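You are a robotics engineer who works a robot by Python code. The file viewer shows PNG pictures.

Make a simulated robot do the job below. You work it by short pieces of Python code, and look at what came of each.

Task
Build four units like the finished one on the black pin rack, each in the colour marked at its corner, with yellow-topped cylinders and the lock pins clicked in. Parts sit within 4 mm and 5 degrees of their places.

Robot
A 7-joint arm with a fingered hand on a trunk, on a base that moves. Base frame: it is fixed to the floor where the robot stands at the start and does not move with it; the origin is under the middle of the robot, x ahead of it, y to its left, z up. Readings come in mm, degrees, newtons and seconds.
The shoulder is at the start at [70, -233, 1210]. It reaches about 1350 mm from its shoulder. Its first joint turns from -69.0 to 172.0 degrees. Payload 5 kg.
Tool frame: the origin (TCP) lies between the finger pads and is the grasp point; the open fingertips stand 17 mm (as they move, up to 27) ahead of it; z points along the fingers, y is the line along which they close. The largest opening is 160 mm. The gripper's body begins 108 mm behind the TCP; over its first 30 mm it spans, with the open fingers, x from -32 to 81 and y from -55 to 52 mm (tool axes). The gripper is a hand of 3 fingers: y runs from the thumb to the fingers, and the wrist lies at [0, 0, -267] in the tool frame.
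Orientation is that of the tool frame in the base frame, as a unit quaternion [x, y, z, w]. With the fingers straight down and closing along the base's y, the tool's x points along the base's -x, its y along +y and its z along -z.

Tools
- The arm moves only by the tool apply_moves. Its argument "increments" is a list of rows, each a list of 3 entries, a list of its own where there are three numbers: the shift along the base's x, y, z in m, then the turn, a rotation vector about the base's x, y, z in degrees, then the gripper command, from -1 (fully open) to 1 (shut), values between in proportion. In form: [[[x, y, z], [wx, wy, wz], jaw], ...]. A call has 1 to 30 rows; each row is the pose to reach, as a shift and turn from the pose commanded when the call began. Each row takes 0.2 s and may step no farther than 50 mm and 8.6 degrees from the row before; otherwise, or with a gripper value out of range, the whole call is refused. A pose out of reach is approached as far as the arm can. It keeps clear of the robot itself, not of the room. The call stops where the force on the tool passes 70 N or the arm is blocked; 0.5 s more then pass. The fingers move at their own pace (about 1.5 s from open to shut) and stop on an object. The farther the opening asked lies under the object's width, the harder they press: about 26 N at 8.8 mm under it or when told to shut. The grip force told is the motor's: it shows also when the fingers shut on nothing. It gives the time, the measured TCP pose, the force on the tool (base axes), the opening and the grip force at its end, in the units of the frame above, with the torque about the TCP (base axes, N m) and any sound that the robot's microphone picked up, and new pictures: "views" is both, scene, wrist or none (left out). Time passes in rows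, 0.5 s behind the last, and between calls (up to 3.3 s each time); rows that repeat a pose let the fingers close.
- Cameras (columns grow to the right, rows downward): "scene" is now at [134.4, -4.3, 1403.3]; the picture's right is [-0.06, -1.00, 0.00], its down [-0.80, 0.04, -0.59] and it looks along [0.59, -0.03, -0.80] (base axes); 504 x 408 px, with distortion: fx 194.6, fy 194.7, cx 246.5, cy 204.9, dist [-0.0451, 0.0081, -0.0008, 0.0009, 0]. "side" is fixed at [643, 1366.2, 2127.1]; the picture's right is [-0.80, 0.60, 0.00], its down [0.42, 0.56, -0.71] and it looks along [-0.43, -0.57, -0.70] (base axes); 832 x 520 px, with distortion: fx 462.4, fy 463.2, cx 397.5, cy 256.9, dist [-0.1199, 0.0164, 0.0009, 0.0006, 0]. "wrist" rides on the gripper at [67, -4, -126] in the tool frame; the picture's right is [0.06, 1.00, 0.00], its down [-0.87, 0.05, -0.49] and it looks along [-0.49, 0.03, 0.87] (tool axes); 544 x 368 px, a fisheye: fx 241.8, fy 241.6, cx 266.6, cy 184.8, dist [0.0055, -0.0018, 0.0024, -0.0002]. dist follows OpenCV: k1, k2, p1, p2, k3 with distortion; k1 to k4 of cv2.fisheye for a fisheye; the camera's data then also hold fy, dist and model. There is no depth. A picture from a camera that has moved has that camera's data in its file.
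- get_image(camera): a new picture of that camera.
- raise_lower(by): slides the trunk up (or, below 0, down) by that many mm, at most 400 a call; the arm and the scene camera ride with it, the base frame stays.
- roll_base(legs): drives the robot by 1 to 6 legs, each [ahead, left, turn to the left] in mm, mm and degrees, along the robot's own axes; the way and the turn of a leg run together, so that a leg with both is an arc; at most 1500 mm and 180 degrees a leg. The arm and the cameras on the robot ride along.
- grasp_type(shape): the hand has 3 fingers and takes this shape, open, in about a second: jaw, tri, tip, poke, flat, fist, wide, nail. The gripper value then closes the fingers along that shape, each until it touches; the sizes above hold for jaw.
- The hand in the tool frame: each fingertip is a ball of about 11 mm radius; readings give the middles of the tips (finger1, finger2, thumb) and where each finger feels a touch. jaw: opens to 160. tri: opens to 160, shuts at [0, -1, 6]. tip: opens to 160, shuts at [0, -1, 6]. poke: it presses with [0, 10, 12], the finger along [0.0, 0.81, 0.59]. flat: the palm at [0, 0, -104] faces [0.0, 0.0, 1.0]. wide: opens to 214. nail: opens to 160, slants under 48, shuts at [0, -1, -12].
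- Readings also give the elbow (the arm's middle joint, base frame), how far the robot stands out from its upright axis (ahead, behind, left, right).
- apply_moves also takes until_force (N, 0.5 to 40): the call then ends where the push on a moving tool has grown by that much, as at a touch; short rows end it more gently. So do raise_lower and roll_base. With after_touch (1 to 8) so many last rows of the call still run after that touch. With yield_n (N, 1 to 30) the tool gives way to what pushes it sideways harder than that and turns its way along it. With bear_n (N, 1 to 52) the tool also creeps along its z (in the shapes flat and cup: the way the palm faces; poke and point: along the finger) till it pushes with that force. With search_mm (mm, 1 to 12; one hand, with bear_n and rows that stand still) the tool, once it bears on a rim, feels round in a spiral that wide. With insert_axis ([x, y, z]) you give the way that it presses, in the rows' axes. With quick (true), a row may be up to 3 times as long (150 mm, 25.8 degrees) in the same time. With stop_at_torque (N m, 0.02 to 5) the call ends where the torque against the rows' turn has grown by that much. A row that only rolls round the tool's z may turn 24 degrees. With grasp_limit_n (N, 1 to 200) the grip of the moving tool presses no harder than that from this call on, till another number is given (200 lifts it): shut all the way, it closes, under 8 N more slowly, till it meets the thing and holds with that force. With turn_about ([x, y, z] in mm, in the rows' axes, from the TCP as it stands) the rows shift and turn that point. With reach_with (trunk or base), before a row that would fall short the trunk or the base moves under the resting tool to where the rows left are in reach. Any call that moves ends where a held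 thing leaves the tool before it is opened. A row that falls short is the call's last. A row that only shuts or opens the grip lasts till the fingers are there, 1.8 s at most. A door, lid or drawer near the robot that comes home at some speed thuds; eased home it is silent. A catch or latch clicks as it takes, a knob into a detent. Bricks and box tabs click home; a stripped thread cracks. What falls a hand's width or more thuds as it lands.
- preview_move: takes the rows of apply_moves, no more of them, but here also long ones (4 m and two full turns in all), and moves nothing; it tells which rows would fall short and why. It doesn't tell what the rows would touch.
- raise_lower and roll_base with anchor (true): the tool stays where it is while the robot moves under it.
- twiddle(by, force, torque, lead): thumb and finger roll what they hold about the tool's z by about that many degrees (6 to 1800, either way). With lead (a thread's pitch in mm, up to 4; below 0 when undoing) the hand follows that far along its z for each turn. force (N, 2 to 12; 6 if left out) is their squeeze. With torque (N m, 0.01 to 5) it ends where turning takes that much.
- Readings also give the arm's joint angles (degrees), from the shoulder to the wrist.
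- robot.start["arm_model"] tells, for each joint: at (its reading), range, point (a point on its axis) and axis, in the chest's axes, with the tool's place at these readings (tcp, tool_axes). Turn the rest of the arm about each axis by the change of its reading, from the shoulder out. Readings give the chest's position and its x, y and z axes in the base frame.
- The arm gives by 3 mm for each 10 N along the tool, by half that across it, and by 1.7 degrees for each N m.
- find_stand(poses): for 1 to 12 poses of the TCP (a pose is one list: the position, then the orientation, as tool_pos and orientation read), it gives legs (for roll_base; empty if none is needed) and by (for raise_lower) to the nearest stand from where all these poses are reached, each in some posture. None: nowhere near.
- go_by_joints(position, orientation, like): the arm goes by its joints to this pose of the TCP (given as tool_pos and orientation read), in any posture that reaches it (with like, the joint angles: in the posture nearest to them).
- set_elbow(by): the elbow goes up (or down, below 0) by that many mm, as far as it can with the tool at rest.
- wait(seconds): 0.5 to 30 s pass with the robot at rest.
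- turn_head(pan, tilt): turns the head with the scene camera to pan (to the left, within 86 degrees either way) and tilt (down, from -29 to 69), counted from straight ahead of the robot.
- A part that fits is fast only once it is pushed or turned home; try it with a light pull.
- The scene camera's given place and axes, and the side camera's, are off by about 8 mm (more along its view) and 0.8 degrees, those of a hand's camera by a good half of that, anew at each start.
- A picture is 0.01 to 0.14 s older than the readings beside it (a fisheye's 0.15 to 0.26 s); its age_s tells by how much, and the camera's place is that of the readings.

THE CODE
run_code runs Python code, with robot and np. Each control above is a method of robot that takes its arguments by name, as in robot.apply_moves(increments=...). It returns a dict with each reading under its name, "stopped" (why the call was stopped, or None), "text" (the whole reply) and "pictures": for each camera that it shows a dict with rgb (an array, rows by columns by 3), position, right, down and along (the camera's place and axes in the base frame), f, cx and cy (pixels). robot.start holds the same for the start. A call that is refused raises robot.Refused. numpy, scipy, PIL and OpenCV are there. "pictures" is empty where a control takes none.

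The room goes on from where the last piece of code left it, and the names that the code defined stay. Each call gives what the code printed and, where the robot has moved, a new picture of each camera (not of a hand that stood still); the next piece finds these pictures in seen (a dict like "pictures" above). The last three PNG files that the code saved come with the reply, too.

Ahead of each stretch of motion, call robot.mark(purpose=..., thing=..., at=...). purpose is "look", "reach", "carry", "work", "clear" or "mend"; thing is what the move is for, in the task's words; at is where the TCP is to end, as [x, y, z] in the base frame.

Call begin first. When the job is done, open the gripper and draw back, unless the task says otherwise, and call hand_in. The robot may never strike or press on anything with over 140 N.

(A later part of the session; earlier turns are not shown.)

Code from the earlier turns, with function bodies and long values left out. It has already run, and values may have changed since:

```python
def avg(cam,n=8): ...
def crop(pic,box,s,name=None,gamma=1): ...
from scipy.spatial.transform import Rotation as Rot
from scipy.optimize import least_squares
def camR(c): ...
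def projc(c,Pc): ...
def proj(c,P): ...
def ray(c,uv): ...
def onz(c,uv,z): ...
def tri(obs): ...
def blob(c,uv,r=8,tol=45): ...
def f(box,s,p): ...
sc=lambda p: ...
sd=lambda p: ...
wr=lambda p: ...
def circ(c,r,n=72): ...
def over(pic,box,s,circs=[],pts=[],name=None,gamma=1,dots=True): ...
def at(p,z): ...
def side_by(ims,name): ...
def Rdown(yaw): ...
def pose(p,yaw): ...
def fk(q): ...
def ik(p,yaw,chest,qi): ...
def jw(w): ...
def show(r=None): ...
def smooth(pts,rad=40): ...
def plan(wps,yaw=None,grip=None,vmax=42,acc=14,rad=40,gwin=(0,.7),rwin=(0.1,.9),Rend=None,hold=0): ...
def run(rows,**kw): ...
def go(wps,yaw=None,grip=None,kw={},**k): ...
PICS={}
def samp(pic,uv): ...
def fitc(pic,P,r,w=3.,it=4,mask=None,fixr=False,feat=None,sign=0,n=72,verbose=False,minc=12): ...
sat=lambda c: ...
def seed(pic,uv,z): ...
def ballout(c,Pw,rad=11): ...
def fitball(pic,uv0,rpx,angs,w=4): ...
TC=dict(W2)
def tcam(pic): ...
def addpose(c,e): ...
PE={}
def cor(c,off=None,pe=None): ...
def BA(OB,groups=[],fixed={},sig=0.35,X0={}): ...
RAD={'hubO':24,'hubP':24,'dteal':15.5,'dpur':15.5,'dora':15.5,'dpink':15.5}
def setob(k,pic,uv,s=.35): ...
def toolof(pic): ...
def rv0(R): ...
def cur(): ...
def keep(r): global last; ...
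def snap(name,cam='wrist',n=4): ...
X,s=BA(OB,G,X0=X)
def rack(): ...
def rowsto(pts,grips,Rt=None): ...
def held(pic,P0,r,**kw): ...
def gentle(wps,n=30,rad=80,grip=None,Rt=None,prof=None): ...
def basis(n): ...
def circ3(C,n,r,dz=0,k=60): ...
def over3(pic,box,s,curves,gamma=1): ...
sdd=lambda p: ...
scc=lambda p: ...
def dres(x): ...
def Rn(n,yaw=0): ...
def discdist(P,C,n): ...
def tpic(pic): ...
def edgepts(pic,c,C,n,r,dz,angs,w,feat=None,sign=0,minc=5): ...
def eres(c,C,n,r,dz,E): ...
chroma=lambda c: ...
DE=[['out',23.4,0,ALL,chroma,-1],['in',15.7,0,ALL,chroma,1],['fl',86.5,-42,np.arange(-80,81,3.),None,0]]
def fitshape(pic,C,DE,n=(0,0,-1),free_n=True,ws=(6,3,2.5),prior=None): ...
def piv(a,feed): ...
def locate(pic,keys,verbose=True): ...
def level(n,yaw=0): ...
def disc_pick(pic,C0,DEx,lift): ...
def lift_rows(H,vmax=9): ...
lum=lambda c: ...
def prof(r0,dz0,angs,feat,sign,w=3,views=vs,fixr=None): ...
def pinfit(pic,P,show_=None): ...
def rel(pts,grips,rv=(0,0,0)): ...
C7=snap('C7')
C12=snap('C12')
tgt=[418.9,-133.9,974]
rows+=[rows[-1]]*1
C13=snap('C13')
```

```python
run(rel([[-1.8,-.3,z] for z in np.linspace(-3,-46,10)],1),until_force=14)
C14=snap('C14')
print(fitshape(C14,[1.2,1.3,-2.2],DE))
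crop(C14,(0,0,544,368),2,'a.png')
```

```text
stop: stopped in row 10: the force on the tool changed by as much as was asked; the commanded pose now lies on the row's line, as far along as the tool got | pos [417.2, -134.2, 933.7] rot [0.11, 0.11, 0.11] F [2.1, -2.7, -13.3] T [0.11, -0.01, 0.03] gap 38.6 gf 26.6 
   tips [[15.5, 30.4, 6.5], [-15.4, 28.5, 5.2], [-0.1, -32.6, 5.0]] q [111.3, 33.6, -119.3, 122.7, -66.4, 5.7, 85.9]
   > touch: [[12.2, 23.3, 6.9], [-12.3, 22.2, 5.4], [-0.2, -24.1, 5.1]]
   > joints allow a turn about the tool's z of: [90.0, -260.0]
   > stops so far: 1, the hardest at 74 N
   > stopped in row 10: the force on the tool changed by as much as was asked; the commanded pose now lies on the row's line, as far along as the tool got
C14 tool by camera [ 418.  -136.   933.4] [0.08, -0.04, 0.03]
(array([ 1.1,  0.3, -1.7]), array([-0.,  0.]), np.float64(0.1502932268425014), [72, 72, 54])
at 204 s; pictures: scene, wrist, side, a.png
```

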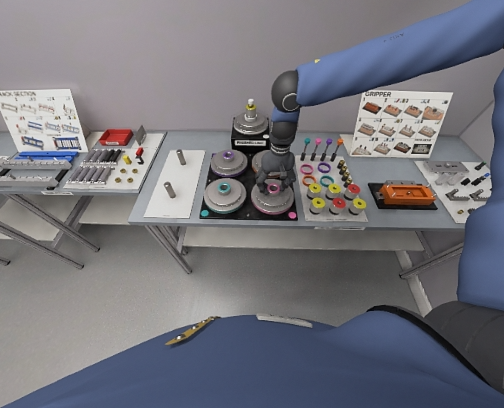

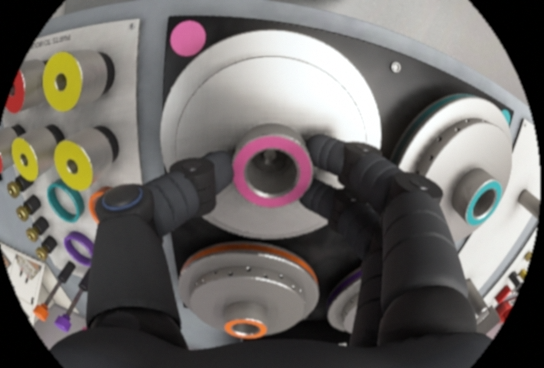

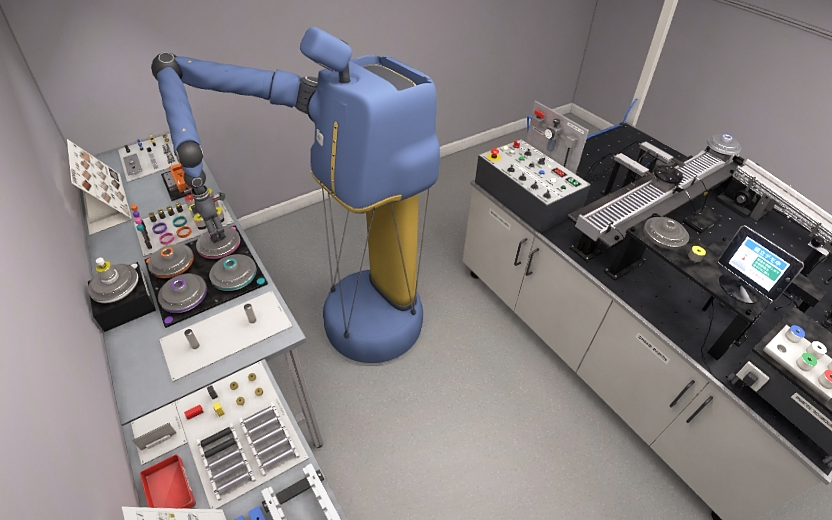

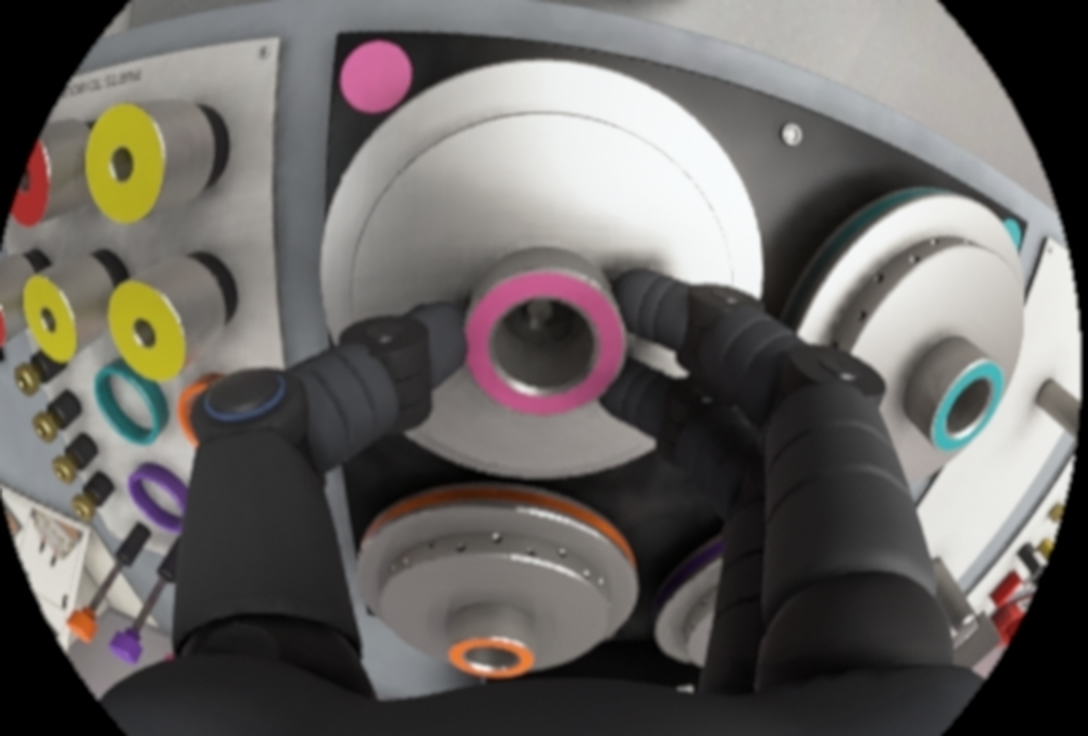

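```python
for k,p in PICS.items():
    if p.get('cam')=='wrist' and 'tips' in p: print(k,np.round(p['tool'][0],0),np.round(rv0(p['tool'][1]),0),p['tips'])
c=cor(TC)
def onx(uv,x):
    d=ray(c,np.array([uv],float));d=np.array(d).reshape(-1,3)[-1];o=c['position'];return o+d*(x-o[0])/d[0]
print(c['position'])
for nm,uv,xs in [('th mid',(121.5,197),(10,13,15)),('th dist',(192,169.5),(9,11,13)),('f1 mid',(421,184),(24,27,29)),('f1 dist',(365,149),(24,26,28))]:
    print(nm,[np.round(onx(uv,x),1) for x in xs])
```

```text
W1 [ 323.  357. 1192.] [0. 0. 0.] [[15.0, 90.1, 7.2], [-15.8, 89.9, 6.4], [0.0, -92.9, 4.9]]
W2 [ 458.  292. 1033.] [0. 0. 0.] [[15.2, 51.6, 5.5], [-15.1, 51.3, 5.8], [-0.2, -54.7, 5.0]]
W3 [462. 288. 966.] [ 0. -0. -0.] [[15.4, 46.9, 5.7], [-15.2, 46.4, 6.8], [0.3, -48.5, 5.3]]
W4 [463. 290. 968.] [ 0. -0. -0.] [[15.3, 27.6, 5.2], [-15.5, 29.4, 5.7], [0.7, -35.4, 4.9]]
W5 [ 463.  287. 1016.] [ 0. -0. -0.] [[15.5, 4.5, 2.1], [-14.7, 5.2, 1.7], [-0.2, -6.1, -2.0]]
W6 [464. 288. 966.] [ 0.  0. -0.] [[15.2, 29.7, 6.1], [-14.8, 28.5, 6.2], [0.4, -33.0, 4.8]]
W7 [463. 288. 970.] [ 0.  0. -0.] [[14.8, 29.3, 6.9], [-14.8, 28.5, 6.2], [0.4, -33.0, 4.8]]
W8 [463. 288. 970.] [ 0.  0. -0.] [[14.8, 29.3, 6.9], [-14.8, 28.5, 6.2], [0.4, -33.0, 4.8]]
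W9 [463. 287. 973.] [ 0.  0. -0.] [[14.8, 29.3, 6.9], [-14.8, 28.5, 6.2], [0.4, -33.0, 4.8]]
W10 [472. 230. 985.] [ 0.  0. -0.] [[15.1, 12.2, 6.2], [-15.2, 12.7, 5.8], [0.2, -16.0, 5.1]]
W11 [480. 180. 976.] [35.  4. -0.] [[15.1, 47.7, 7.2], [-14.2, 46.9, 5.4], [0.4, -49.0, 5.2]]
W12 [476. 199. 943.] [35.  7.  1.] [[14.3, 43.8, 6.5], [-15.0, 43.7, 6.4], [0.6, -46.2, 5.4]]
W13 [477. 203. 960.] [23.  5.  0.] [[15.2, 28.4, 5.9], [-15.0, 29.0, 6.0], [0.7, -34.0, 5.7]]
W14 [473. 218. 998.] [-0.  0.  1.] [[14.2, 30.2, 6.7], [-15.3, 30.5, 6.9], [0.4, -31.9, 5.0]]
W15 [ 462.  289. 1005.] [-0.  0.  1.] [[14.6, 16.1, 6.5], [-14.8, 17.1, 5.9], [-0.3, -17.5, 5.4]]
W16 [463. 289. 949.] [0. 0. 0.] [[15.0, 84.3, 5.8], [-15.1, 84.3, 5.9], [-0.6, -86.0, 4.8]]
W17 [464. 288. 951.] [0. 0. 0.] [[15.3, 73.6, 8.1], [-14.4, 73.9, 8.5], [0.2, -76.9, 6.1]]
W18 [465. 288. 965.] [0. 0. 0.] [[15.0, 74.4, 6.5], [-15.2, 73.9, 7.2], [0.1, -75.3, 5.9]]
W19 [465. 289. 982.] [0. 0. 0.] [[15.0, 74.4, 6.5], [-15.2, 73.9, 7.2], [0.1, -75.3, 5.9]]
W20 [470. 244. 982.] [0. 0. 0.] [[15.0, 74.4, 6.5], [-15.2, 73.9, 7.2], [0.1, -75.3, 5.9]]
W21 [ 613. -148.  955.] [ 1. -0. -0.] [[15.0, 74.4, 6.5], [-15.2, 73.9, 7.2], [0.1, -75.3, 5.9]]
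W22 [ 610. -150.  914.] [ 1. -1. -0.] [[15.1, 73.1, 6.9], [-15.2, 72.4, 6.9], [-0.4, -75.6, 5.6]]
W23 [ 610. -150.  910.] [ 1. -1.  0.] [[14.7, 85.8, 6.4], [-14.9, 85.2, 6.3], [0.7, -89.7, 4.1]]
W24 [462. 288. 922.] [ 0. -0.  0.] [[15.0, 84.1, 6.9], [-14.9, 85.2, 6.3], [0.0, -86.1, 4.9]]
tmp [466. 289. 926.] [-0. -0.  0.] [[14.2, 32.2, 6.8], [-15.8, 30.4, 6.2], [-0.2, -35.9, 6.3]]
W25 [461. 289. 915.] [ 0. -0.  0.] [[14.7, 42.2, 5.6], [-15.1, 42.2, 6.0], [1.2, -54.7, 5.2]]
A1 [464. 291. 910.] [ 0. -0.  0.] [[14.6, 29.3, 6.1], [-15.2, 29.9, 5.3], [0.3, -33.3, 3.1]]
A2 [464. 291. 910.] [ 0. -0.  0.] [[14.6, 29.3, 6.1], [-15.2, 29.9, 5.3], [0.3, -33.3, 3.1]]
A3 [465. 315. 913.] [-2. -0.  1.] [[15.3, 0.3, 4.8], [-14.7, -1.6, 4.0], [-0.1, -58.8, 13.1]]
A4 [465. 303. 915.] [-1. -0.  1.] [[14.8, 49.4, 9.1], [-15.2, 44.9, 8.5], [0.6, -62.0, 6.7]]
A5 [464. 310. 913.] [-1. -0.  1.] [[15.2, 55.9, 6.1], [-14.6, 55.6, 7.6], [0.1, -58.0, 3.7]]
A6 [463. 286. 892.] [ 0. -0.  0.] [[15.1, 30.1, -11.5], [-14.8, 31.2, -12.8], [-0.1, -31.8, -13.2]]
A7 [463. 288. 898.] [ 0. -0.  0.] [[15.2, 31.4, -10.9], [-14.8, 31.3, -11.1], [0.0, -30.7, -11.9]]
A8 [464. 287. 925.] [ 0. -0.  0.] [[15.1, 90.7, 7.2], [-15.5, 89.3, 7.2], [0.0, -91.1, 4.8]]
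B1 [464. 290. 927.] [ 0. -0.  0.] [[16.0, 23.6, 4.8], [-14.9, 24.0, 5.0], [0.4, -24.1, 1.9]]
B2 [466. 287. 909.] [ 0. -0.  0.] [[15.0, 30.5, 6.2], [-15.0, 29.8, 6.3], [-0.3, -32.2, 4.0]]
B3 [466. 287. 909.] [ 0. -0.  0.] [[14.9, 29.6, 6.1], [-15.0, 29.8, 6.3], [-0.3, -32.2, 4.0]]
B4 [465. 289. 910.] [ 0. -0.  0.] [[14.9, 29.6, 6.1], [-15.0, 29.8, 6.3], [-0.3, -32.2, 4.0]]
B5 [466. 288. 916.] [ 0. -0.  0.] [[14.5, 30.5, 7.6], [-15.0, 29.8, 6.3], [-0.5, -31.0, 3.8]]
B6 [465. 288. 949.] [ 0. -0.  0.] [[14.5, 30.5, 7.6], [-15.0, 29.8, 6.3], [-0.5, -31.0, 3.8]]
B7 [ 465.  288. 1001.] [ 0. -0.  0.] [[14.5, 30.5, 7.6], [-15.0, 29.8, 6.3], [-0.5, -31.0, 3.8]]
C1 [434.  58. 973.] [0. 0. 0.] [[14.5, 30.5, 7.6], [-15.0, 29.8, 6.3], [-0.5, -31.0, 3.8]]
C2 [435.  57. 932.] [0. 0. 0.] [[14.5, 30.5, 7.6], [-15.0, 29.8, 6.3], [0.4, -32.7, 3.5]]
C3 [668. 270. 996.] [-0. -0.  0.] [[14.3, 29.7, 6.5], [-15.5, 30.1, 6.1], [0.4, -31.6, 3.6]]
C4 [670. 271. 966.] [ 0. -0. -0.] [[15.2, 32.6, 6.7], [-15.1, 29.3, 5.5], [0.7, -31.4, 3.4]]
C5 [668. 272. 973.] [-0. -0. -0.] [[15.2, 32.6, 6.7], [-15.1, 29.3, 5.5], [0.7, -30.9, 3.8]]
C6 [ 667.  272. 1003.] [-0. -0. -0.] [[15.2, 32.6, 6.7], [-15.1, 29.3, 5.5], [0.7, -30.9, 3.8]]
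C7 [630.  42. 973.] [0. 0. 0.] [[15.0, 32.1, 6.9], [-15.1, 29.3, 5.5], [0.7, -30.9, 3.8]]
C8 [628.  40. 932.] [0. 0. 0.] [[14.9, 32.6, 5.7], [-15.1, 29.3, 5.5], [-0.3, -30.8, 5.1]]
C9 [670. 270. 938.] [-0. -0.  0.] [[15.4, 28.8, 5.6], [-14.5, 28.8, 6.0], [0.6, -32.1, 4.7]]
C10 [669. 271. 909.] [0. 0. 0.] [[14.8, 31.4, 5.6], [-15.0, 29.8, 6.3], [0.7, -32.2, 4.5]]
C11 [670. 271. 914.] [-0. -0.  0.] [[15.4, 30.6, 6.9], [-15.0, 29.8, 6.3], [-0.3, -31.4, 5.0]]
C12 [ 668.  272. 1007.] [-0. -0.  0.] [[15.4, 30.6, 6.9], [-15.0, 29.8, 6.3], [-0.3, -31.4, 5.0]]
C13 [ 420. -134.  974.] [-0.  0.  0.] [[15.4, 30.6, 6.9], [-15.0, 29.8, 6.3], [-0.3, -31.4, 5.0]]
C14 [ 417. -134.  934.] [0. 0. 0.] [[15.5, 30.4, 6.5], [-15.4, 28.5, 5.2], [-0.1, -32.6, 5.0]]
[  65.2   -5.9 -128.8]
th mid [array([ 10. , -68.1, -48.8]), array([ 13. , -64.7, -53.2]), array([ 15. , -62.5, -56.1])]
th dist [array([  9. , -42.7, -16.7]), array([ 11. , -41.4, -20.7]), array([ 13. , -40.1, -24.6])]
f1 mid [array([ 24. ,  65. , -47.6]), array([ 27. ,  59.8, -53.5]), array([ 29. ,  56.4, -57.4])]
f1 dist [array([24. , 50.7, -9.4]), array([ 26. ,  47.9, -15.2]), array([ 28. ,  45.2, -21. ])]
at 204 s; pictures: none, as the robot has not moved
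```

```python
crop(PICS['W3'],(0,0,544,368),2,'a.png')
crop(C13,(0,20,170,330),4,'b.png')
crop(PICS['W21'],(0,0,272,368),3,'c.png')
```

```text
at 204 s; pictures: a.png, b.png, c.png
```

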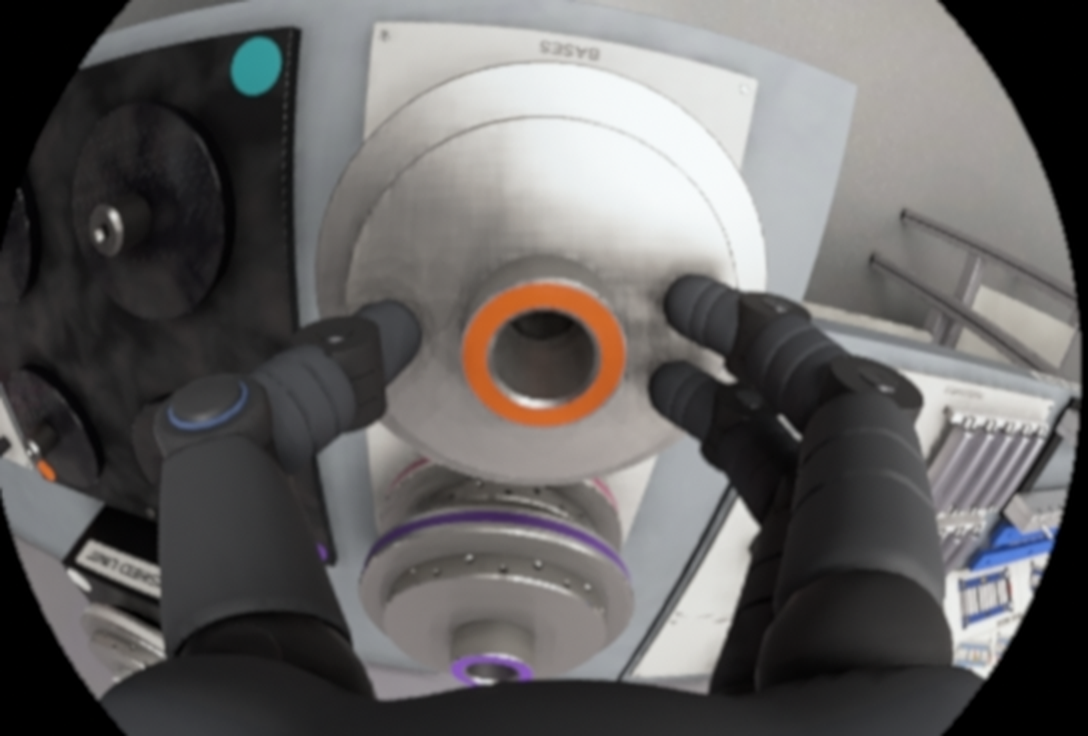

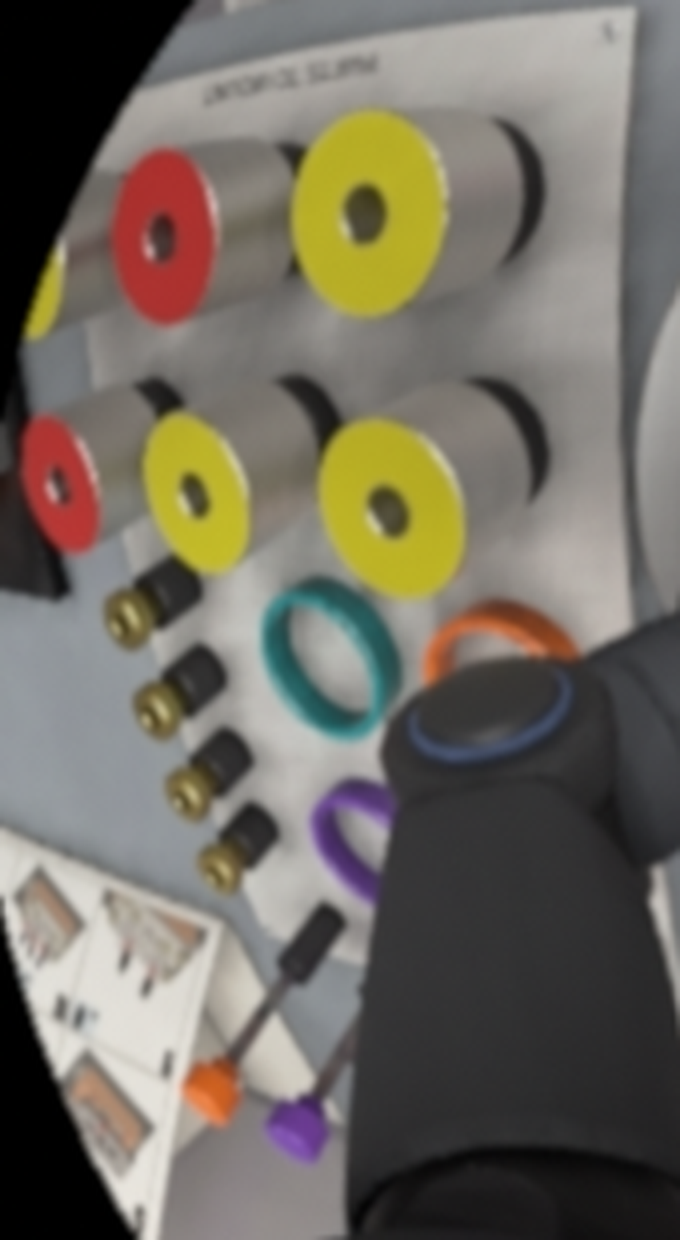

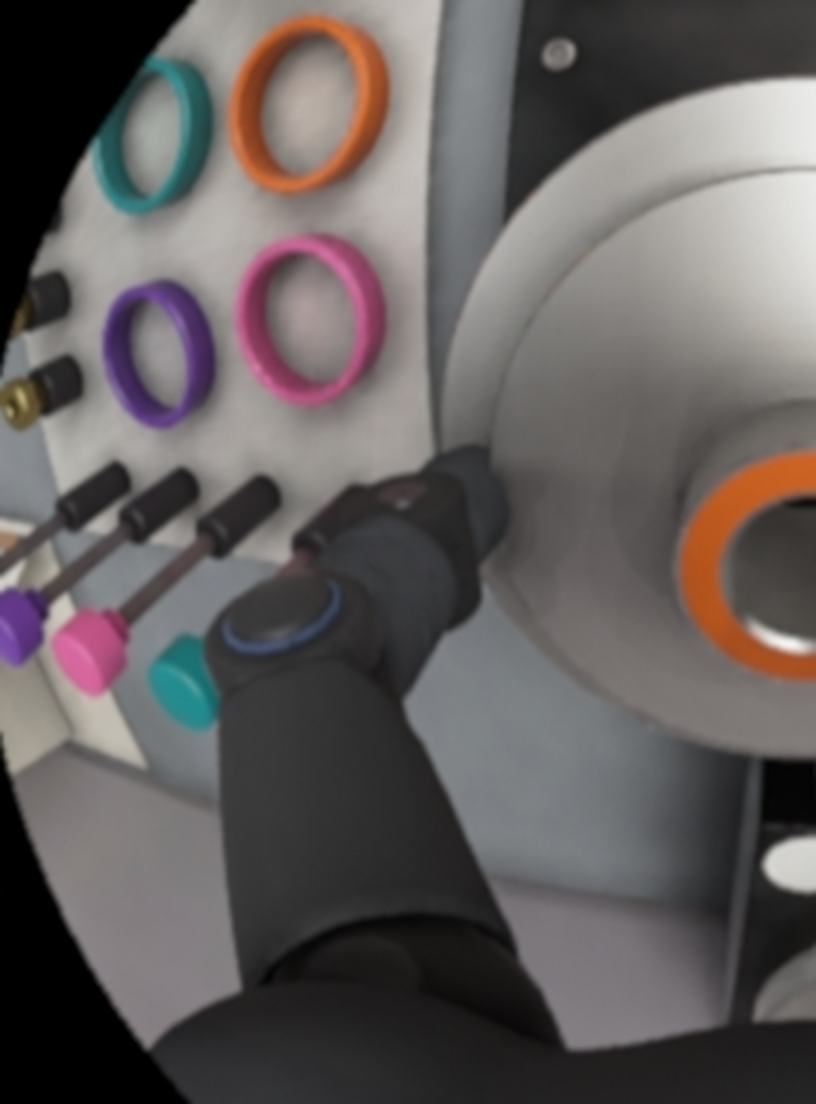

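```python
print(onx((103.5,200.5),14),onx((167,169.5),12),onx((441,194),28),onx((391,154.5),27))
print(onx((281/3,612/3),14),onx((400/3,497/3),12))
def handcaps(gap):
    t=gap/2+11
    yd=np.interp(t,[11,31,47,75,91],[27,43,56,77,90]);ym=np.interp(t,[11,31,47,75,91],[56,64,70,77,80])
    caps=[]
    for x,s in ((15,1),(-15,1),(0,-1)):
        P=[np.array([x,s*t,6.]),np.array([x,s*yd,-21.]),np.array([x,s*ym,-53.]),np.array([x,s*42,-108.])]
        for a,b,ra,rb in zip(P[:-1],P[1:],(11.5,12.5,14.5),(12.5,14.5,14.5)):
            for u in np.linspace(0,1,9): caps.append(np.r_[a+(b-a)*u,ra+(rb-ra)*u])
    for x in np.linspace(-25,75,8):
        for y in np.linspace(-45,45,7): caps.append([x,y,-118,10])
    return np.array(caps)
OBS={}
def setobs():
    OBS.clear()
    for k,p in dict(rpink=(584.4,-319),rpur=(590.9,-404.5),rora=(510.3,-313.5),rteal=(504.1,-393.3)).items(): OBS[k]=[(*p,31,855,869)]
    for k,p in dict(y1=(430.2,-306.7),y2=(424.3,-385.5),y3=(356.2,-300.3),y4=(344.5,-460),r1=(418.6,-464.4),r2=(350.5,-380.6)).items(): OBS[k]=[(*p,24.5,855,912)]
    for i in range(4):
        p=np.array([595.2,-482.8])+(np.array([476.3,-473.5])-[595.2,-482.8])*i/3;OBS['b%d'%(i+1)]=[(*p,11,855,894)]
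    for k in ['lteal','lpink','lpur','lora']:
        p=X[k][:2]+[0,-2];OBS[k]=[(*p,8,855,890),(*p,4.5,855,972),(*p,12.5,948,973)]
    for k,p in dict(hT=(433.1,57.7),hP=(625.6,42.3),hK=(416.5,-134.8),hO=(610.4,-150)).items(): OBS[k]=[(*p,86,865,897),(*p,67.4,865,910.5),(*p,24.7,865,935.5)]
    OBS['fin']=[(821,-68,86,946,990),(821,-68,25,946,1082)]+[(733,y,15,852,946) for y in range(-145,15,10)]
setobs()
def clear(p,R,gap,skip=()):
    H=handcaps(gap);W=np.array(p)+R.apply(H[:,:3]);out={}
    for k,L in OBS.items():
        if k in skip: continue
        d=1e9
        for x,y,r,z0,z1 in L:
            a=np.hypot(W[:,0]-x,W[:,1]-y)-r;b=np.maximum(W[:,2]-z1,z0-W[:,2])
            dd=np.where((a>0)|(b>0),np.hypot(np.maximum(a,0),np.maximum(b,0)),np.maximum(a,b))-H[:,3];d=min(d,dd.min())
        out[k]=d
    k=min(out,key=out.get);return round(float(out[k]),1),k
def bestyaw(k,z,gap,gone=(),yaws=range(-75,136,15),ups=(0,15,30,50,75)):
    x,y=OBS[k][0][:2]
    return [(yw,)+min(clear([x,y,z+u],Rdown(yw),gap,skip=set(gone)|{k}) for u in ups) for yw in yaws]
for k,g in [('rpink',()),('rora',()),('rora',('rpink',)),('rpur',('rpink','rora')),('rteal',('rpink','rora')),('rteal',('rpink','rora','rpur')),('rpur',('rpink','rora','rteal'))]:
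    print(k,g,bestyaw(k,874,76,g))
```

```text
[ 14.  -71.  -58.4] [ 12.  -54.1 -23.8] [ 28.   64.1 -62.8] [ 27.   60.4 -22.2]
[ 14.  -74.4 -61.5] [ 12.  -76.1 -20.8]
rpink () [(-75, -23.5, 'lteal'), (-60, -7.9, 'lteal'), (-45, 8.2, 'lteal'), (-30, 10.1, 'rpur'), (-15, -0.4, 'rpur'), (0, -6.1, 'rpur'), (15, -4.5, 'rpur'), (30, 3.6, 'rpur'), (45, -8.2, 'rora'), (60, -12.5, 'rora'), (75, -12.5, 'rora'), (90, -21.3, 'lteal'), (105, -12.5, 'rora'), (120, -12.5, 'rora'), (135, -1.2, 'rora')]
rora () [(-75, -12.5, 'rpink'), (-60, -12.5, 'rpink'), (-45, -1.2, 'rpink'), (-30, -1.3, 'rteal'), (-15, -9.4, 'rteal'), (0, -11.1, 'rteal'), (15, -5.3, 'rteal'), (30, 5.5, 'rteal'), (45, -1.1, 'y1'), (60, -16.0, 'y1'), (75, -19.1, 'y1'), (90, -18.2, 'y1'), (105, -18.2, 'y1'), (120, -7.0, 'y1'), (135, -3.7, 'rteal')]
rora ('rpink',) [(-75, -8.3, 'y1'), (-60, 7.9, 'y1'), (-45, 8.1, 'y2'), (-30, -1.3, 'rteal'), (-15, -9.4, 'rteal'), (0, -11.1, 'rteal'), (15, -5.3, 'rteal'), (30, 5.5, 'rteal'), (45, -1.1, 'y1'), (60, -16.0, 'y1'), (75, -19.1, 'y1'), (90, -18.2, 'y1'), (105, -18.2, 'y1'), (120, -7.0, 'y1'), (135, -3.7, 'rteal')]
rpur ('rpink', 'rora') [(-75, -20.6, 'lpink'), (-60, -12.9, 'lpink'), (-45, -23.1, 'lpink'), (-30, -5.8, 'lpink'), (-15, 4.0, 'b2'), (0, -2.8, 'b1'), (15, 1.1, 'b1'), (30, -5.1, 'lora'), (45, -16.0, 'lora'), (60, -6.1, 'rteal'), (75, -20.9, 'lpur'), (90, -17.1, 'lpur'), (105, -6.2, 'rteal'), (120, -21.9, 'lpink'), (135, -9.0, 'lpink')]
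rteal ('rpink', 'rora') [(-75, -7.7, 'y2'), (-60, 0.4, 'rpur'), (-45, 7.3, 'r1'), (-30, 6.0, 'b4'), (-15, 3.3, 'b4'), (0, 3.9, 'b3'), (15, 3.5, 'b3'), (30, 7.7, 'y1'), (45, -2.0, 'y2'), (60, -16.7, 'y2'), (75, -19.1, 'y2'), (90, -18.2, 'y2'), (105, -18.2, 'y2'), (120, -6.3, 'y2'), (135, 5.0, 'b4')]
rteal ('rpink', 'rora', 'rpur') [(-75, -7.7, 'y2'), (-60, 8.6, 'y2'), (-45, 7.3, 'r1'), (-30, 6.0, 'b4'), (-15, 3.3, 'b4'), (0, 3.9, 'b3'), (15, 3.5, 'b3'), (30, 7.7, 'y1'), (45, -2.0, 'y2'), (60, -16.7, 'y2'), (75, -19.1, 'y2'), (90, -18.2, 'y2'), (105, -18.2, 'y2'), (120, -6.3, 'y2'), (135, 5.0, 'b4')]
rpur ('rpink', 'rora', 'rteal') [(-75, -20.6, 'lpink'), (-60, -12.9, 'lpink'), (-45, -23.1, 'lpink'), (-30, -5.8, 'lpink'), (-15, 4.0, 'b2'), (0, -2.8, 'b1'), (15, 1.1, 'b1'), (30, -5.1, 'lora'), (45, -16.0, 'lora'), (60, -5.4, 'lpur'), (75, -20.9, 'lpur'), (90, -17.1, 'lpur'), (105, -5.8, 'lpink'), (120, -21.9, 'lpink'), (135, -9.0, 'lpink')]
at 204 s; pictures: none, as the robot has not moved
```

```python
for k,g in [('rpink',()),('rora',('rpink',)),('rteal',('rpink','rora')),('rpur',('rpink','rora','rteal'))]:
    b=bestyaw(k,874,73,g,yaws=range(-75,150,3));b.sort(key=lambda t:-t[1]);print(k,b[:6])
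# ring size from stored pictures
for nm in ['W21','W22','C7','C13','C14']:
    pic=PICS[nm];print(nm,PE.get(id(pic)))
pic=PICS['W21']
over(pic,(20,0,140,150),7,circs=[([584.4,-319,869],31),([584.4,-319,869],26),([584.4,-319,855],31),([510.3,-313.5,869],31),([510.3,-313.5,869],26),([510.3,-313.5,855],31)],name='a.png')
```

```text
rpink [(-39, 13.7, 'lteal'), (-36, 13.1, 'hO'), (-33, 12.1, 'hO'), (-42, 11.0, 'lteal'), (-30, 10.7, 'rpur'), (-27, 8.5, 'rpur')]
rora [(-57, 9.0, 'y2'), (36, 8.9, 'y1'), (-45, 8.5, 'y2'), (-42, 8.5, 'rteal'), (33, 8.4, 'rteal'), (-54, 8.3, 'y2')]
rteal [(-36, 10.4, 'b4'), (-39, 10.0, 'r1'), (-42, 8.7, 'r1'), (33, 8.6, 'y1'), (-33, 8.4, 'b4'), (24, 8.4, 'y1')]
rpur [(21, 5.6, 'lora'), (-15, 4.8, 'b2'), (-12, 4.0, 'b1'), (18, 3.8, 'b1'), (-18, 3.5, 'b2'), (-21, 2.6, 'b2')]
W21 None
W22 None
C7 [0. 0. 0. 0. 0. 0.]
C13 [-0.3  1.8 -1.5  0.  -0.  -0.1]
C14 None
at 204 s; pictures: a.png
```

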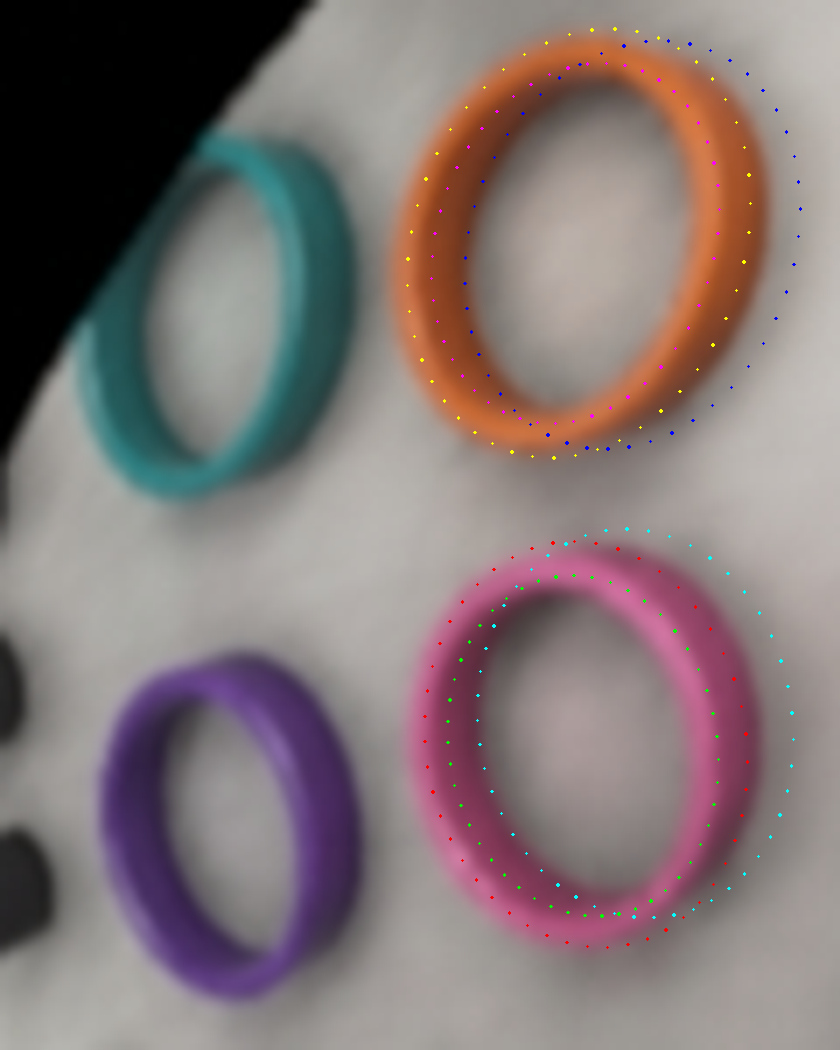

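```python
def chk(rows,skip=(),p0R0=None,first=0):
    p0,R0=p0R0 or cur();res=[];prev=(p0,np.zeros(3))
    for i,(d,rv,g) in enumerate(rows):
        p=p0+np.array(d)*1000
        for u in (.5,1):
            pp=prev[0]+(p-prev[0])*u;r_=prev[1]+(np.array(rv)-prev[1])*u
            if i>=first: res.append(clear(pp,Rot.from_rotvec(r_,degrees=True)*R0,(1-g)*80,skip)+(i,))
        prev=(p,np.array(rv))
    return min(res)
robot.mark(purpose='clear',thing='pink disc',at=[417.5,-135,975])
run(rel([[0,0,-1.5],[0,0,0]],[jw(74),jw(74)]))
rows=plan([[417.5,-135,975],[560,-295,985],[584.4,-321,960],[584.4,-321,915]],yaw=-37,grip=jw(74),rad=35,hold=1,rwin=(.15,.7))
print(len(rows),chk(rows,first=2))
if chk(rows,first=2)[0]>6:
    robot.mark(purpose='reach',thing='pink ring',at=[584.4,-321,874])
    run(rows)
    R1=snap('R1');crop(R1,(0,0,544,368),2,'a.png')
```

```text
stop: None | pos [417.6, -135.4, 932.8] rot [-0.11, 0.0, 0.11] F [-0.1, 0.1, -0.5] T [-0.01, 0.02, -0.01] gap 73.5 gf 0.0 
   tips [[15.0, 47.2, 7.1], [-15.4, 47.6, 5.8], [0.5, -48.8, 5.4]] q [111.1, 33.5, -119.3, 122.5, -66.6, 5.5, 85.9]
   > joints allow a turn about the tool's z of: [90.0, -260.0]
   > stops so far: 1, the hardest at 74 N
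13 (16.8, 'lteal', 10)
stop: None | pos [584.6, -321.2, 915.5] rot [-0.12, -0.12, -37.09] F [0.0, 0.3, 0.4] T [0.0, -0.03, 0.01] gap 73.5 gf 0.0 
   tips [[15.0, 47.2, 7.1], [-15.4, 47.6, 5.8], [0.5, -48.8, 5.4]] q [108.7, 42.4, -122.9, 98.5, -68.4, 10.1, 91.4]
   > joints allow a turn about the tool's z of: [80.0, -270.0]
   > stops so far: 1, the hardest at 74 N
R1 tool by camera [ 585.  -321.2  914.8] [-0.15, -0.21, -37.14]
at 208 s; pictures: scene, wrist, side, a.png
```

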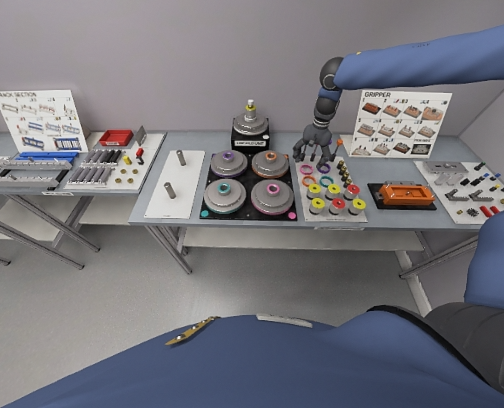

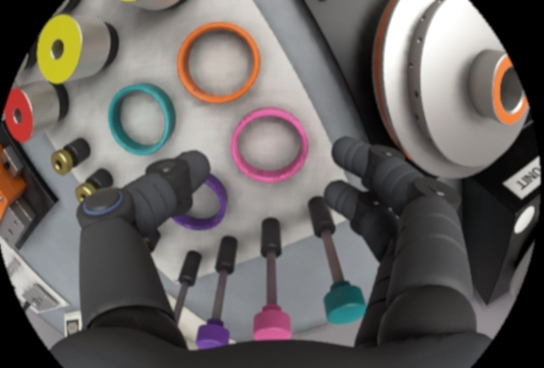

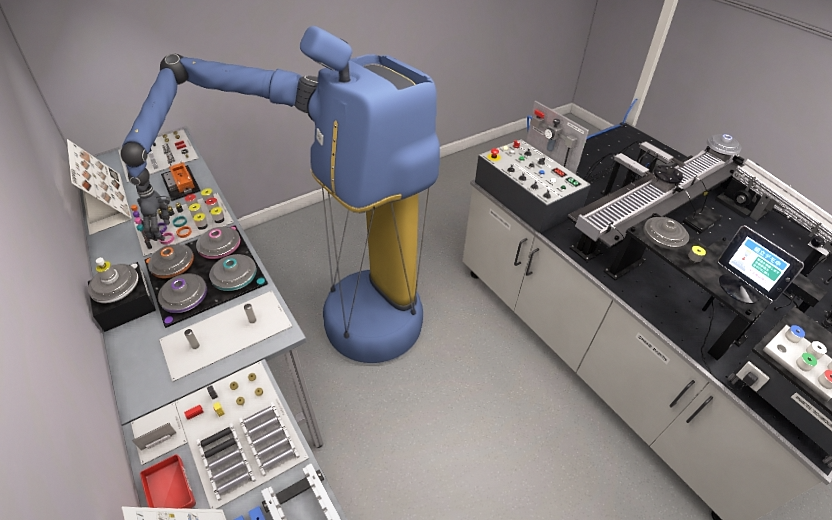

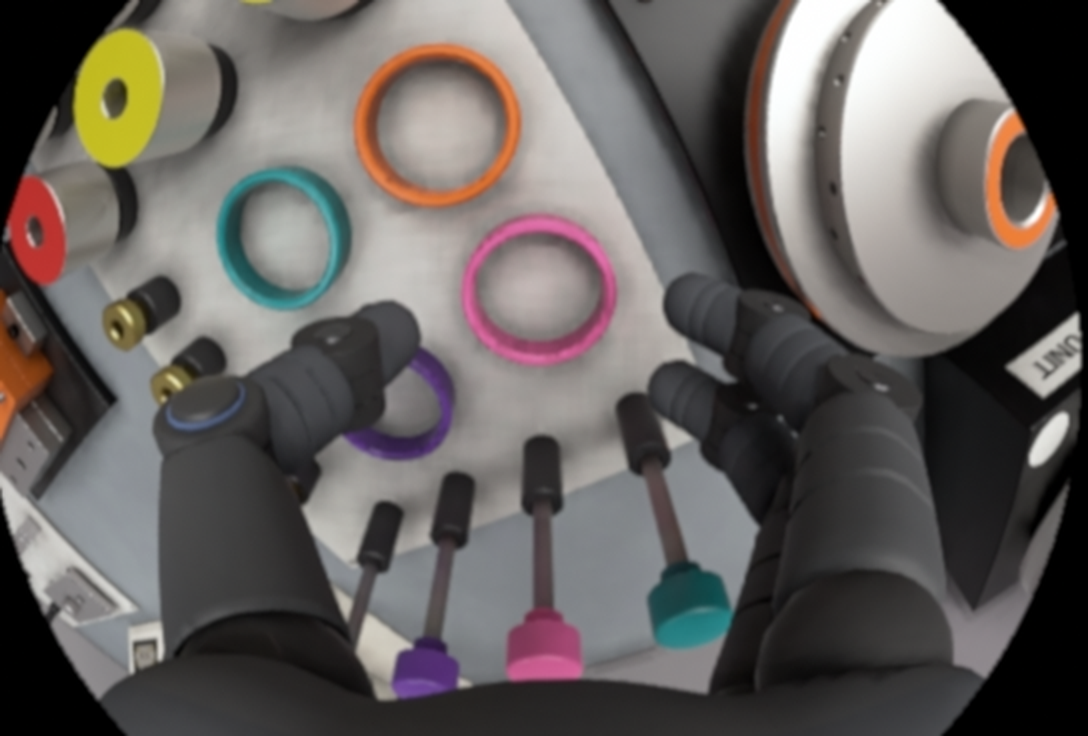

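```python
def ringfit(pics,P,hue=None):
    """fit centre, Ro, Ri, ztop, zbot to silhouette (colour edge) points in several pictures"""
    def model(x,c,th):
        cx,cy,Ro,Ri,zt,zb=x;d=np.c_[np.cos(th),np.sin(th),0*th];v=c['position'][:2]-[cx,cy]
        fac=(d[:,:2]@v)
        zo=np.where(fac>Ro,zb,zt);zi=np.where(fac>Ri,zt,zb)
        return np.c_[cx+Ro*d[:,0],cy+Ro*d[:,1],zo],np.c_[cx+Ri*d[:,0],cy+Ri*d[:,1],zi],d
    return model
def edge_along(pic,c,Ps,ds,w,feat,sign,minc=3):
    uv=proj(c,Ps);tg=np.cross([0,0,1.],ds);t=proj(c,Ps+.1*tg)-uv;t/=np.linalg.norm(t,axis=1)[:,None];nr=np.c_[t[:,1],-t[:,0]]
    o=proj(c,Ps+.1*ds)-uv;nr*=np.sign((nr*o).sum(1))[:,None];ts=np.arange(-w,w+.01,.25);E=np.full((len(Ps),2),np.nan)
    H,W=pic['rgb'].shape[:2]
    for i,(a,b) in enumerate(zip(uv,nr)):
        if not(3<a[0]<W-3 and 3<a[1]<H-3): continue
        g=np.gradient(feat(samp(pic,a+ts[:,None]*b)));g=np.abs(g) if sign==0 else np.maximum(g*sign,0)
        g=np.convolve(g,np.ones(5)/5,'same');k=g.argmax()
        if g[k]*4<minc or k in(0,len(g)-1): continue
        gg=np.maximum(g-.55*g[k],0);lo=hi=k
        while lo>0 and gg[lo-1]>0: lo-=1
        while hi<len(g)-1 and gg[hi+1]>0: hi+=1
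        E[i]=a+b*(gg[lo:hi+1]@ts[lo:hi+1])/gg[lo:hi+1].sum()
    return E,nr
rm=ringfit(None,None)
def fitring(pics,x0,fix={},ws=(5,3,2.5)):
    x=np.array(x0,float);th=np.radians(np.arange(0,360,5.));cs=[cor(p) for p in pics]
    for w in ws:
        D=[]
        for p,c in zip(pics,cs):
            Po,Pi,d=rm(x,c,th);D.append((c,edge_along(p,c,Po,d,w,sat,-1),edge_along(p,c,Pi,d,w,sat,1)))
        def rs(y):
            r=[]
            for c,(Eo,no),(Ei,ni) in D:
                Po,Pi,d=rm(y,c,th);r+=[((proj(c,Po)-Eo)*no).sum(1),((proj(c,Pi)-Ei)*ni).sum(1)]
            r=np.concatenate(r);r=r[~np.isnan(r)]
            return np.r_[r,[(y[i]-v)*30 for i,v in fix.items()]]
        s=least_squares(rs,x,loss='cauchy',f_scale=.4);x=s.x
    return np.round(x,2),round(np.median(abs(s.fun)),2),len(s.fun)
for k in ['rpink','rora','rteal','rpur']:
    x0=[*OBS[k][0][:2],30.5,25.5,868,855];x0[1]-=2
    print(k,fitring([R1],x0,{5:855}),fitring([R1,PICS['W21']],x0))
```

```text
rpink (array([ 585.4, -322.4,   29.8,   25.8,  869. ,  855. ]), np.float64(0.15), 145) (array([ 584.4, -321.8,   29.4,   25.4,  872. ,  858.2]), np.float64(0.16), 288)
rora (array([ 508.5, -318.3,   32.2,   27.2,  855.8,  855. ]), np.float64(0.12), 145) (array([ 510. , -315.8,   29.5,   25.4,  871.3,  858.6]), np.float64(0.18), 288)
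rteal (array([ 503.4, -397. ,   29.7,   25.9,  868.1,  855. ]), np.float64(0.14), 145) (array([ 503.9, -394.6,   29.1,   25.4,  872. ,  858.9]), np.float64(0.17), 279)
rpur (array([ 591.2, -409.5,   29.8,   26. ,  868.6,  855. ]), np.float64(0.15), 83) (array([ 590.2, -406.7,   29. ,   25.3,  872.6,  859. ]), np.float64(0.16), 227)
at 208 s; pictures: none, as the robot has not moved
```

```python
PE.pop(id(C13),None)
for pics in ([R1,C13],[R1,C14],[R1,C13,C14]):
    print(fitring(pics,[503.6,-396,29.6,25.6,870,856.5]))
print(fitring([R1,C7],[585,-322,29.6,25.6,870,856.5]))
for k in ['y2','r1','hO']:
    for z in (X[k][2],):
        P_,r_,uv=fitc(R1,X[k]+[0,-3,0],RAD[k],feat=sat,sign=-1,w=4);print(k,P_-X[k],round(r_,2),uv)
over(R1,(160,10,320,190),6,circs=[([585.4,-322.4,869],29.8),([585.4,-322.4,869],25.8),([585.4,-322.4,855],29.8),([585.4,-322.4,855],25.8)],name='a.png')
```

```text
(array([ 504.4, -392.7,   28.6,   25. ,  875. ,  862.3]), np.float64(0.25), 288)
(array([ 504. , -393.8,   28.7,   25.3,  873.4,  860.5]), np.float64(0.35), 273)
(array([ 504.3, -393. ,   28.6,   25.1,  874.6,  861.8]), np.float64(0.37), 421)
(array([ 584.6, -321.9,   29.3,   25.5,  871.7,  857.6]), np.float64(0.18), 284)
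y2 [ 2.4 -3.5  0. ] 23.91 [56.5 48.8]
r1 [ 1.8 -2.4  0. ] 24.06 [ 16.6 115.7]
hO [-1.5 -2.7  0. ] 23.07 [513.   89.7]
at 208 s; pictures: a.png
```

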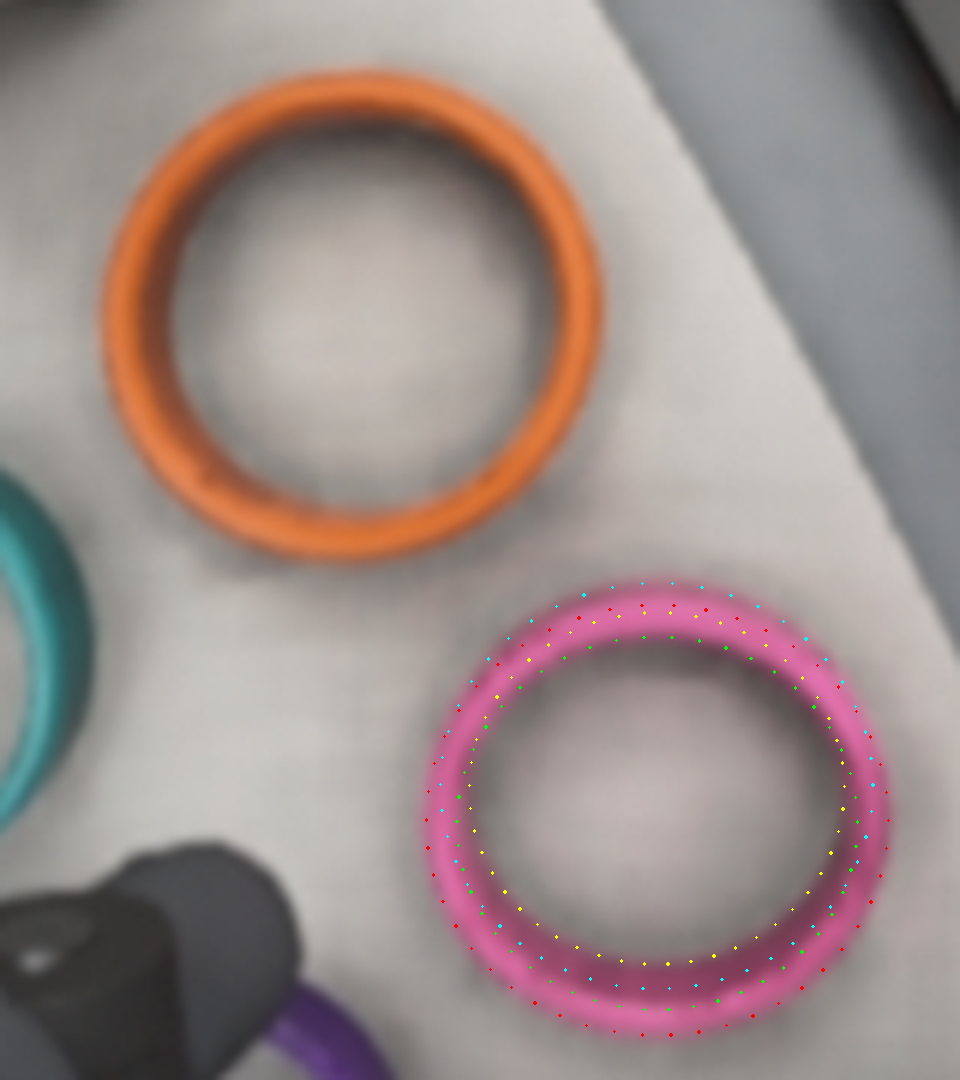

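```python
rows=plan([[584.1,-322.9,905],[584.1,-322.9,880]],yaw=-37,vmax=14,acc=7,rad=5)
p0,_=cur()
rows+=rowsto([[584.1,-322.9,877],[584.1,-322.9,874.3]],jw(74),Rdown(-37))
print(chk(rows,skip=['rpink']))
run(rows,until_force=4)
run(rel([[0,0,0]]*2,1),grasp_limit_n=12)
R2=snap('R2');crop(R2,(0,0,544,368),2,'a.png')
```

```text
(13.3, 'lteal', 3)
stop: None | pos [585.0, -323.2, 875.0] rot [0.35, 0.12, -36.98] F [0.4, 0.3, 1.4] T [0.06, -0.01, 0.01] gap 73.4 gf 0.1 
   tips [[15.0, 47.2, 7.1], [-15.4, 47.6, 5.8], [0.5, -48.8, 5.4]] q [105.9, 42.5, -123.7, 97.5, -65.5, 8.5, 90.8]
   > touch: [[8.4, 48.0, 18.3], -, -]
   > joints allow a turn about the tool's z of: [80.0, -270.0]
   > stops so far: 1, the hardest at 74 N
stop: None | pos [585.1, -323.3, 874.8] rot [0.35, 0.12, -36.98] F [-0.4, -0.8, 1.2] T [-0.04, -0.02, 0.0] gap 51.8 gf 12.1 
   tips [[14.4, 35.9, 5.8], [-15.1, 37.1, 6.0], [1.2, -37.0, 5.3]] q [105.9, 42.5, -123.8, 97.5, -65.5, 8.4, 90.9]
   > mean force: [0.16, 0.13, 0.85]
   > touch: [[12.9, 28.2, 6.0], [-13.6, 30.3, 7.2], [-2.4, -28.2, 5.0]]
   > joints allow a turn about the tool's z of: [80.0, -270.0]
   > stops so far: 1, the hardest at 74 N
R2 tool by camera [ 584.5 -322.5  874.9] [0.47, -0.08, -37.09]
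at 212 s; pictures: scene, wrist, side, a.png
```

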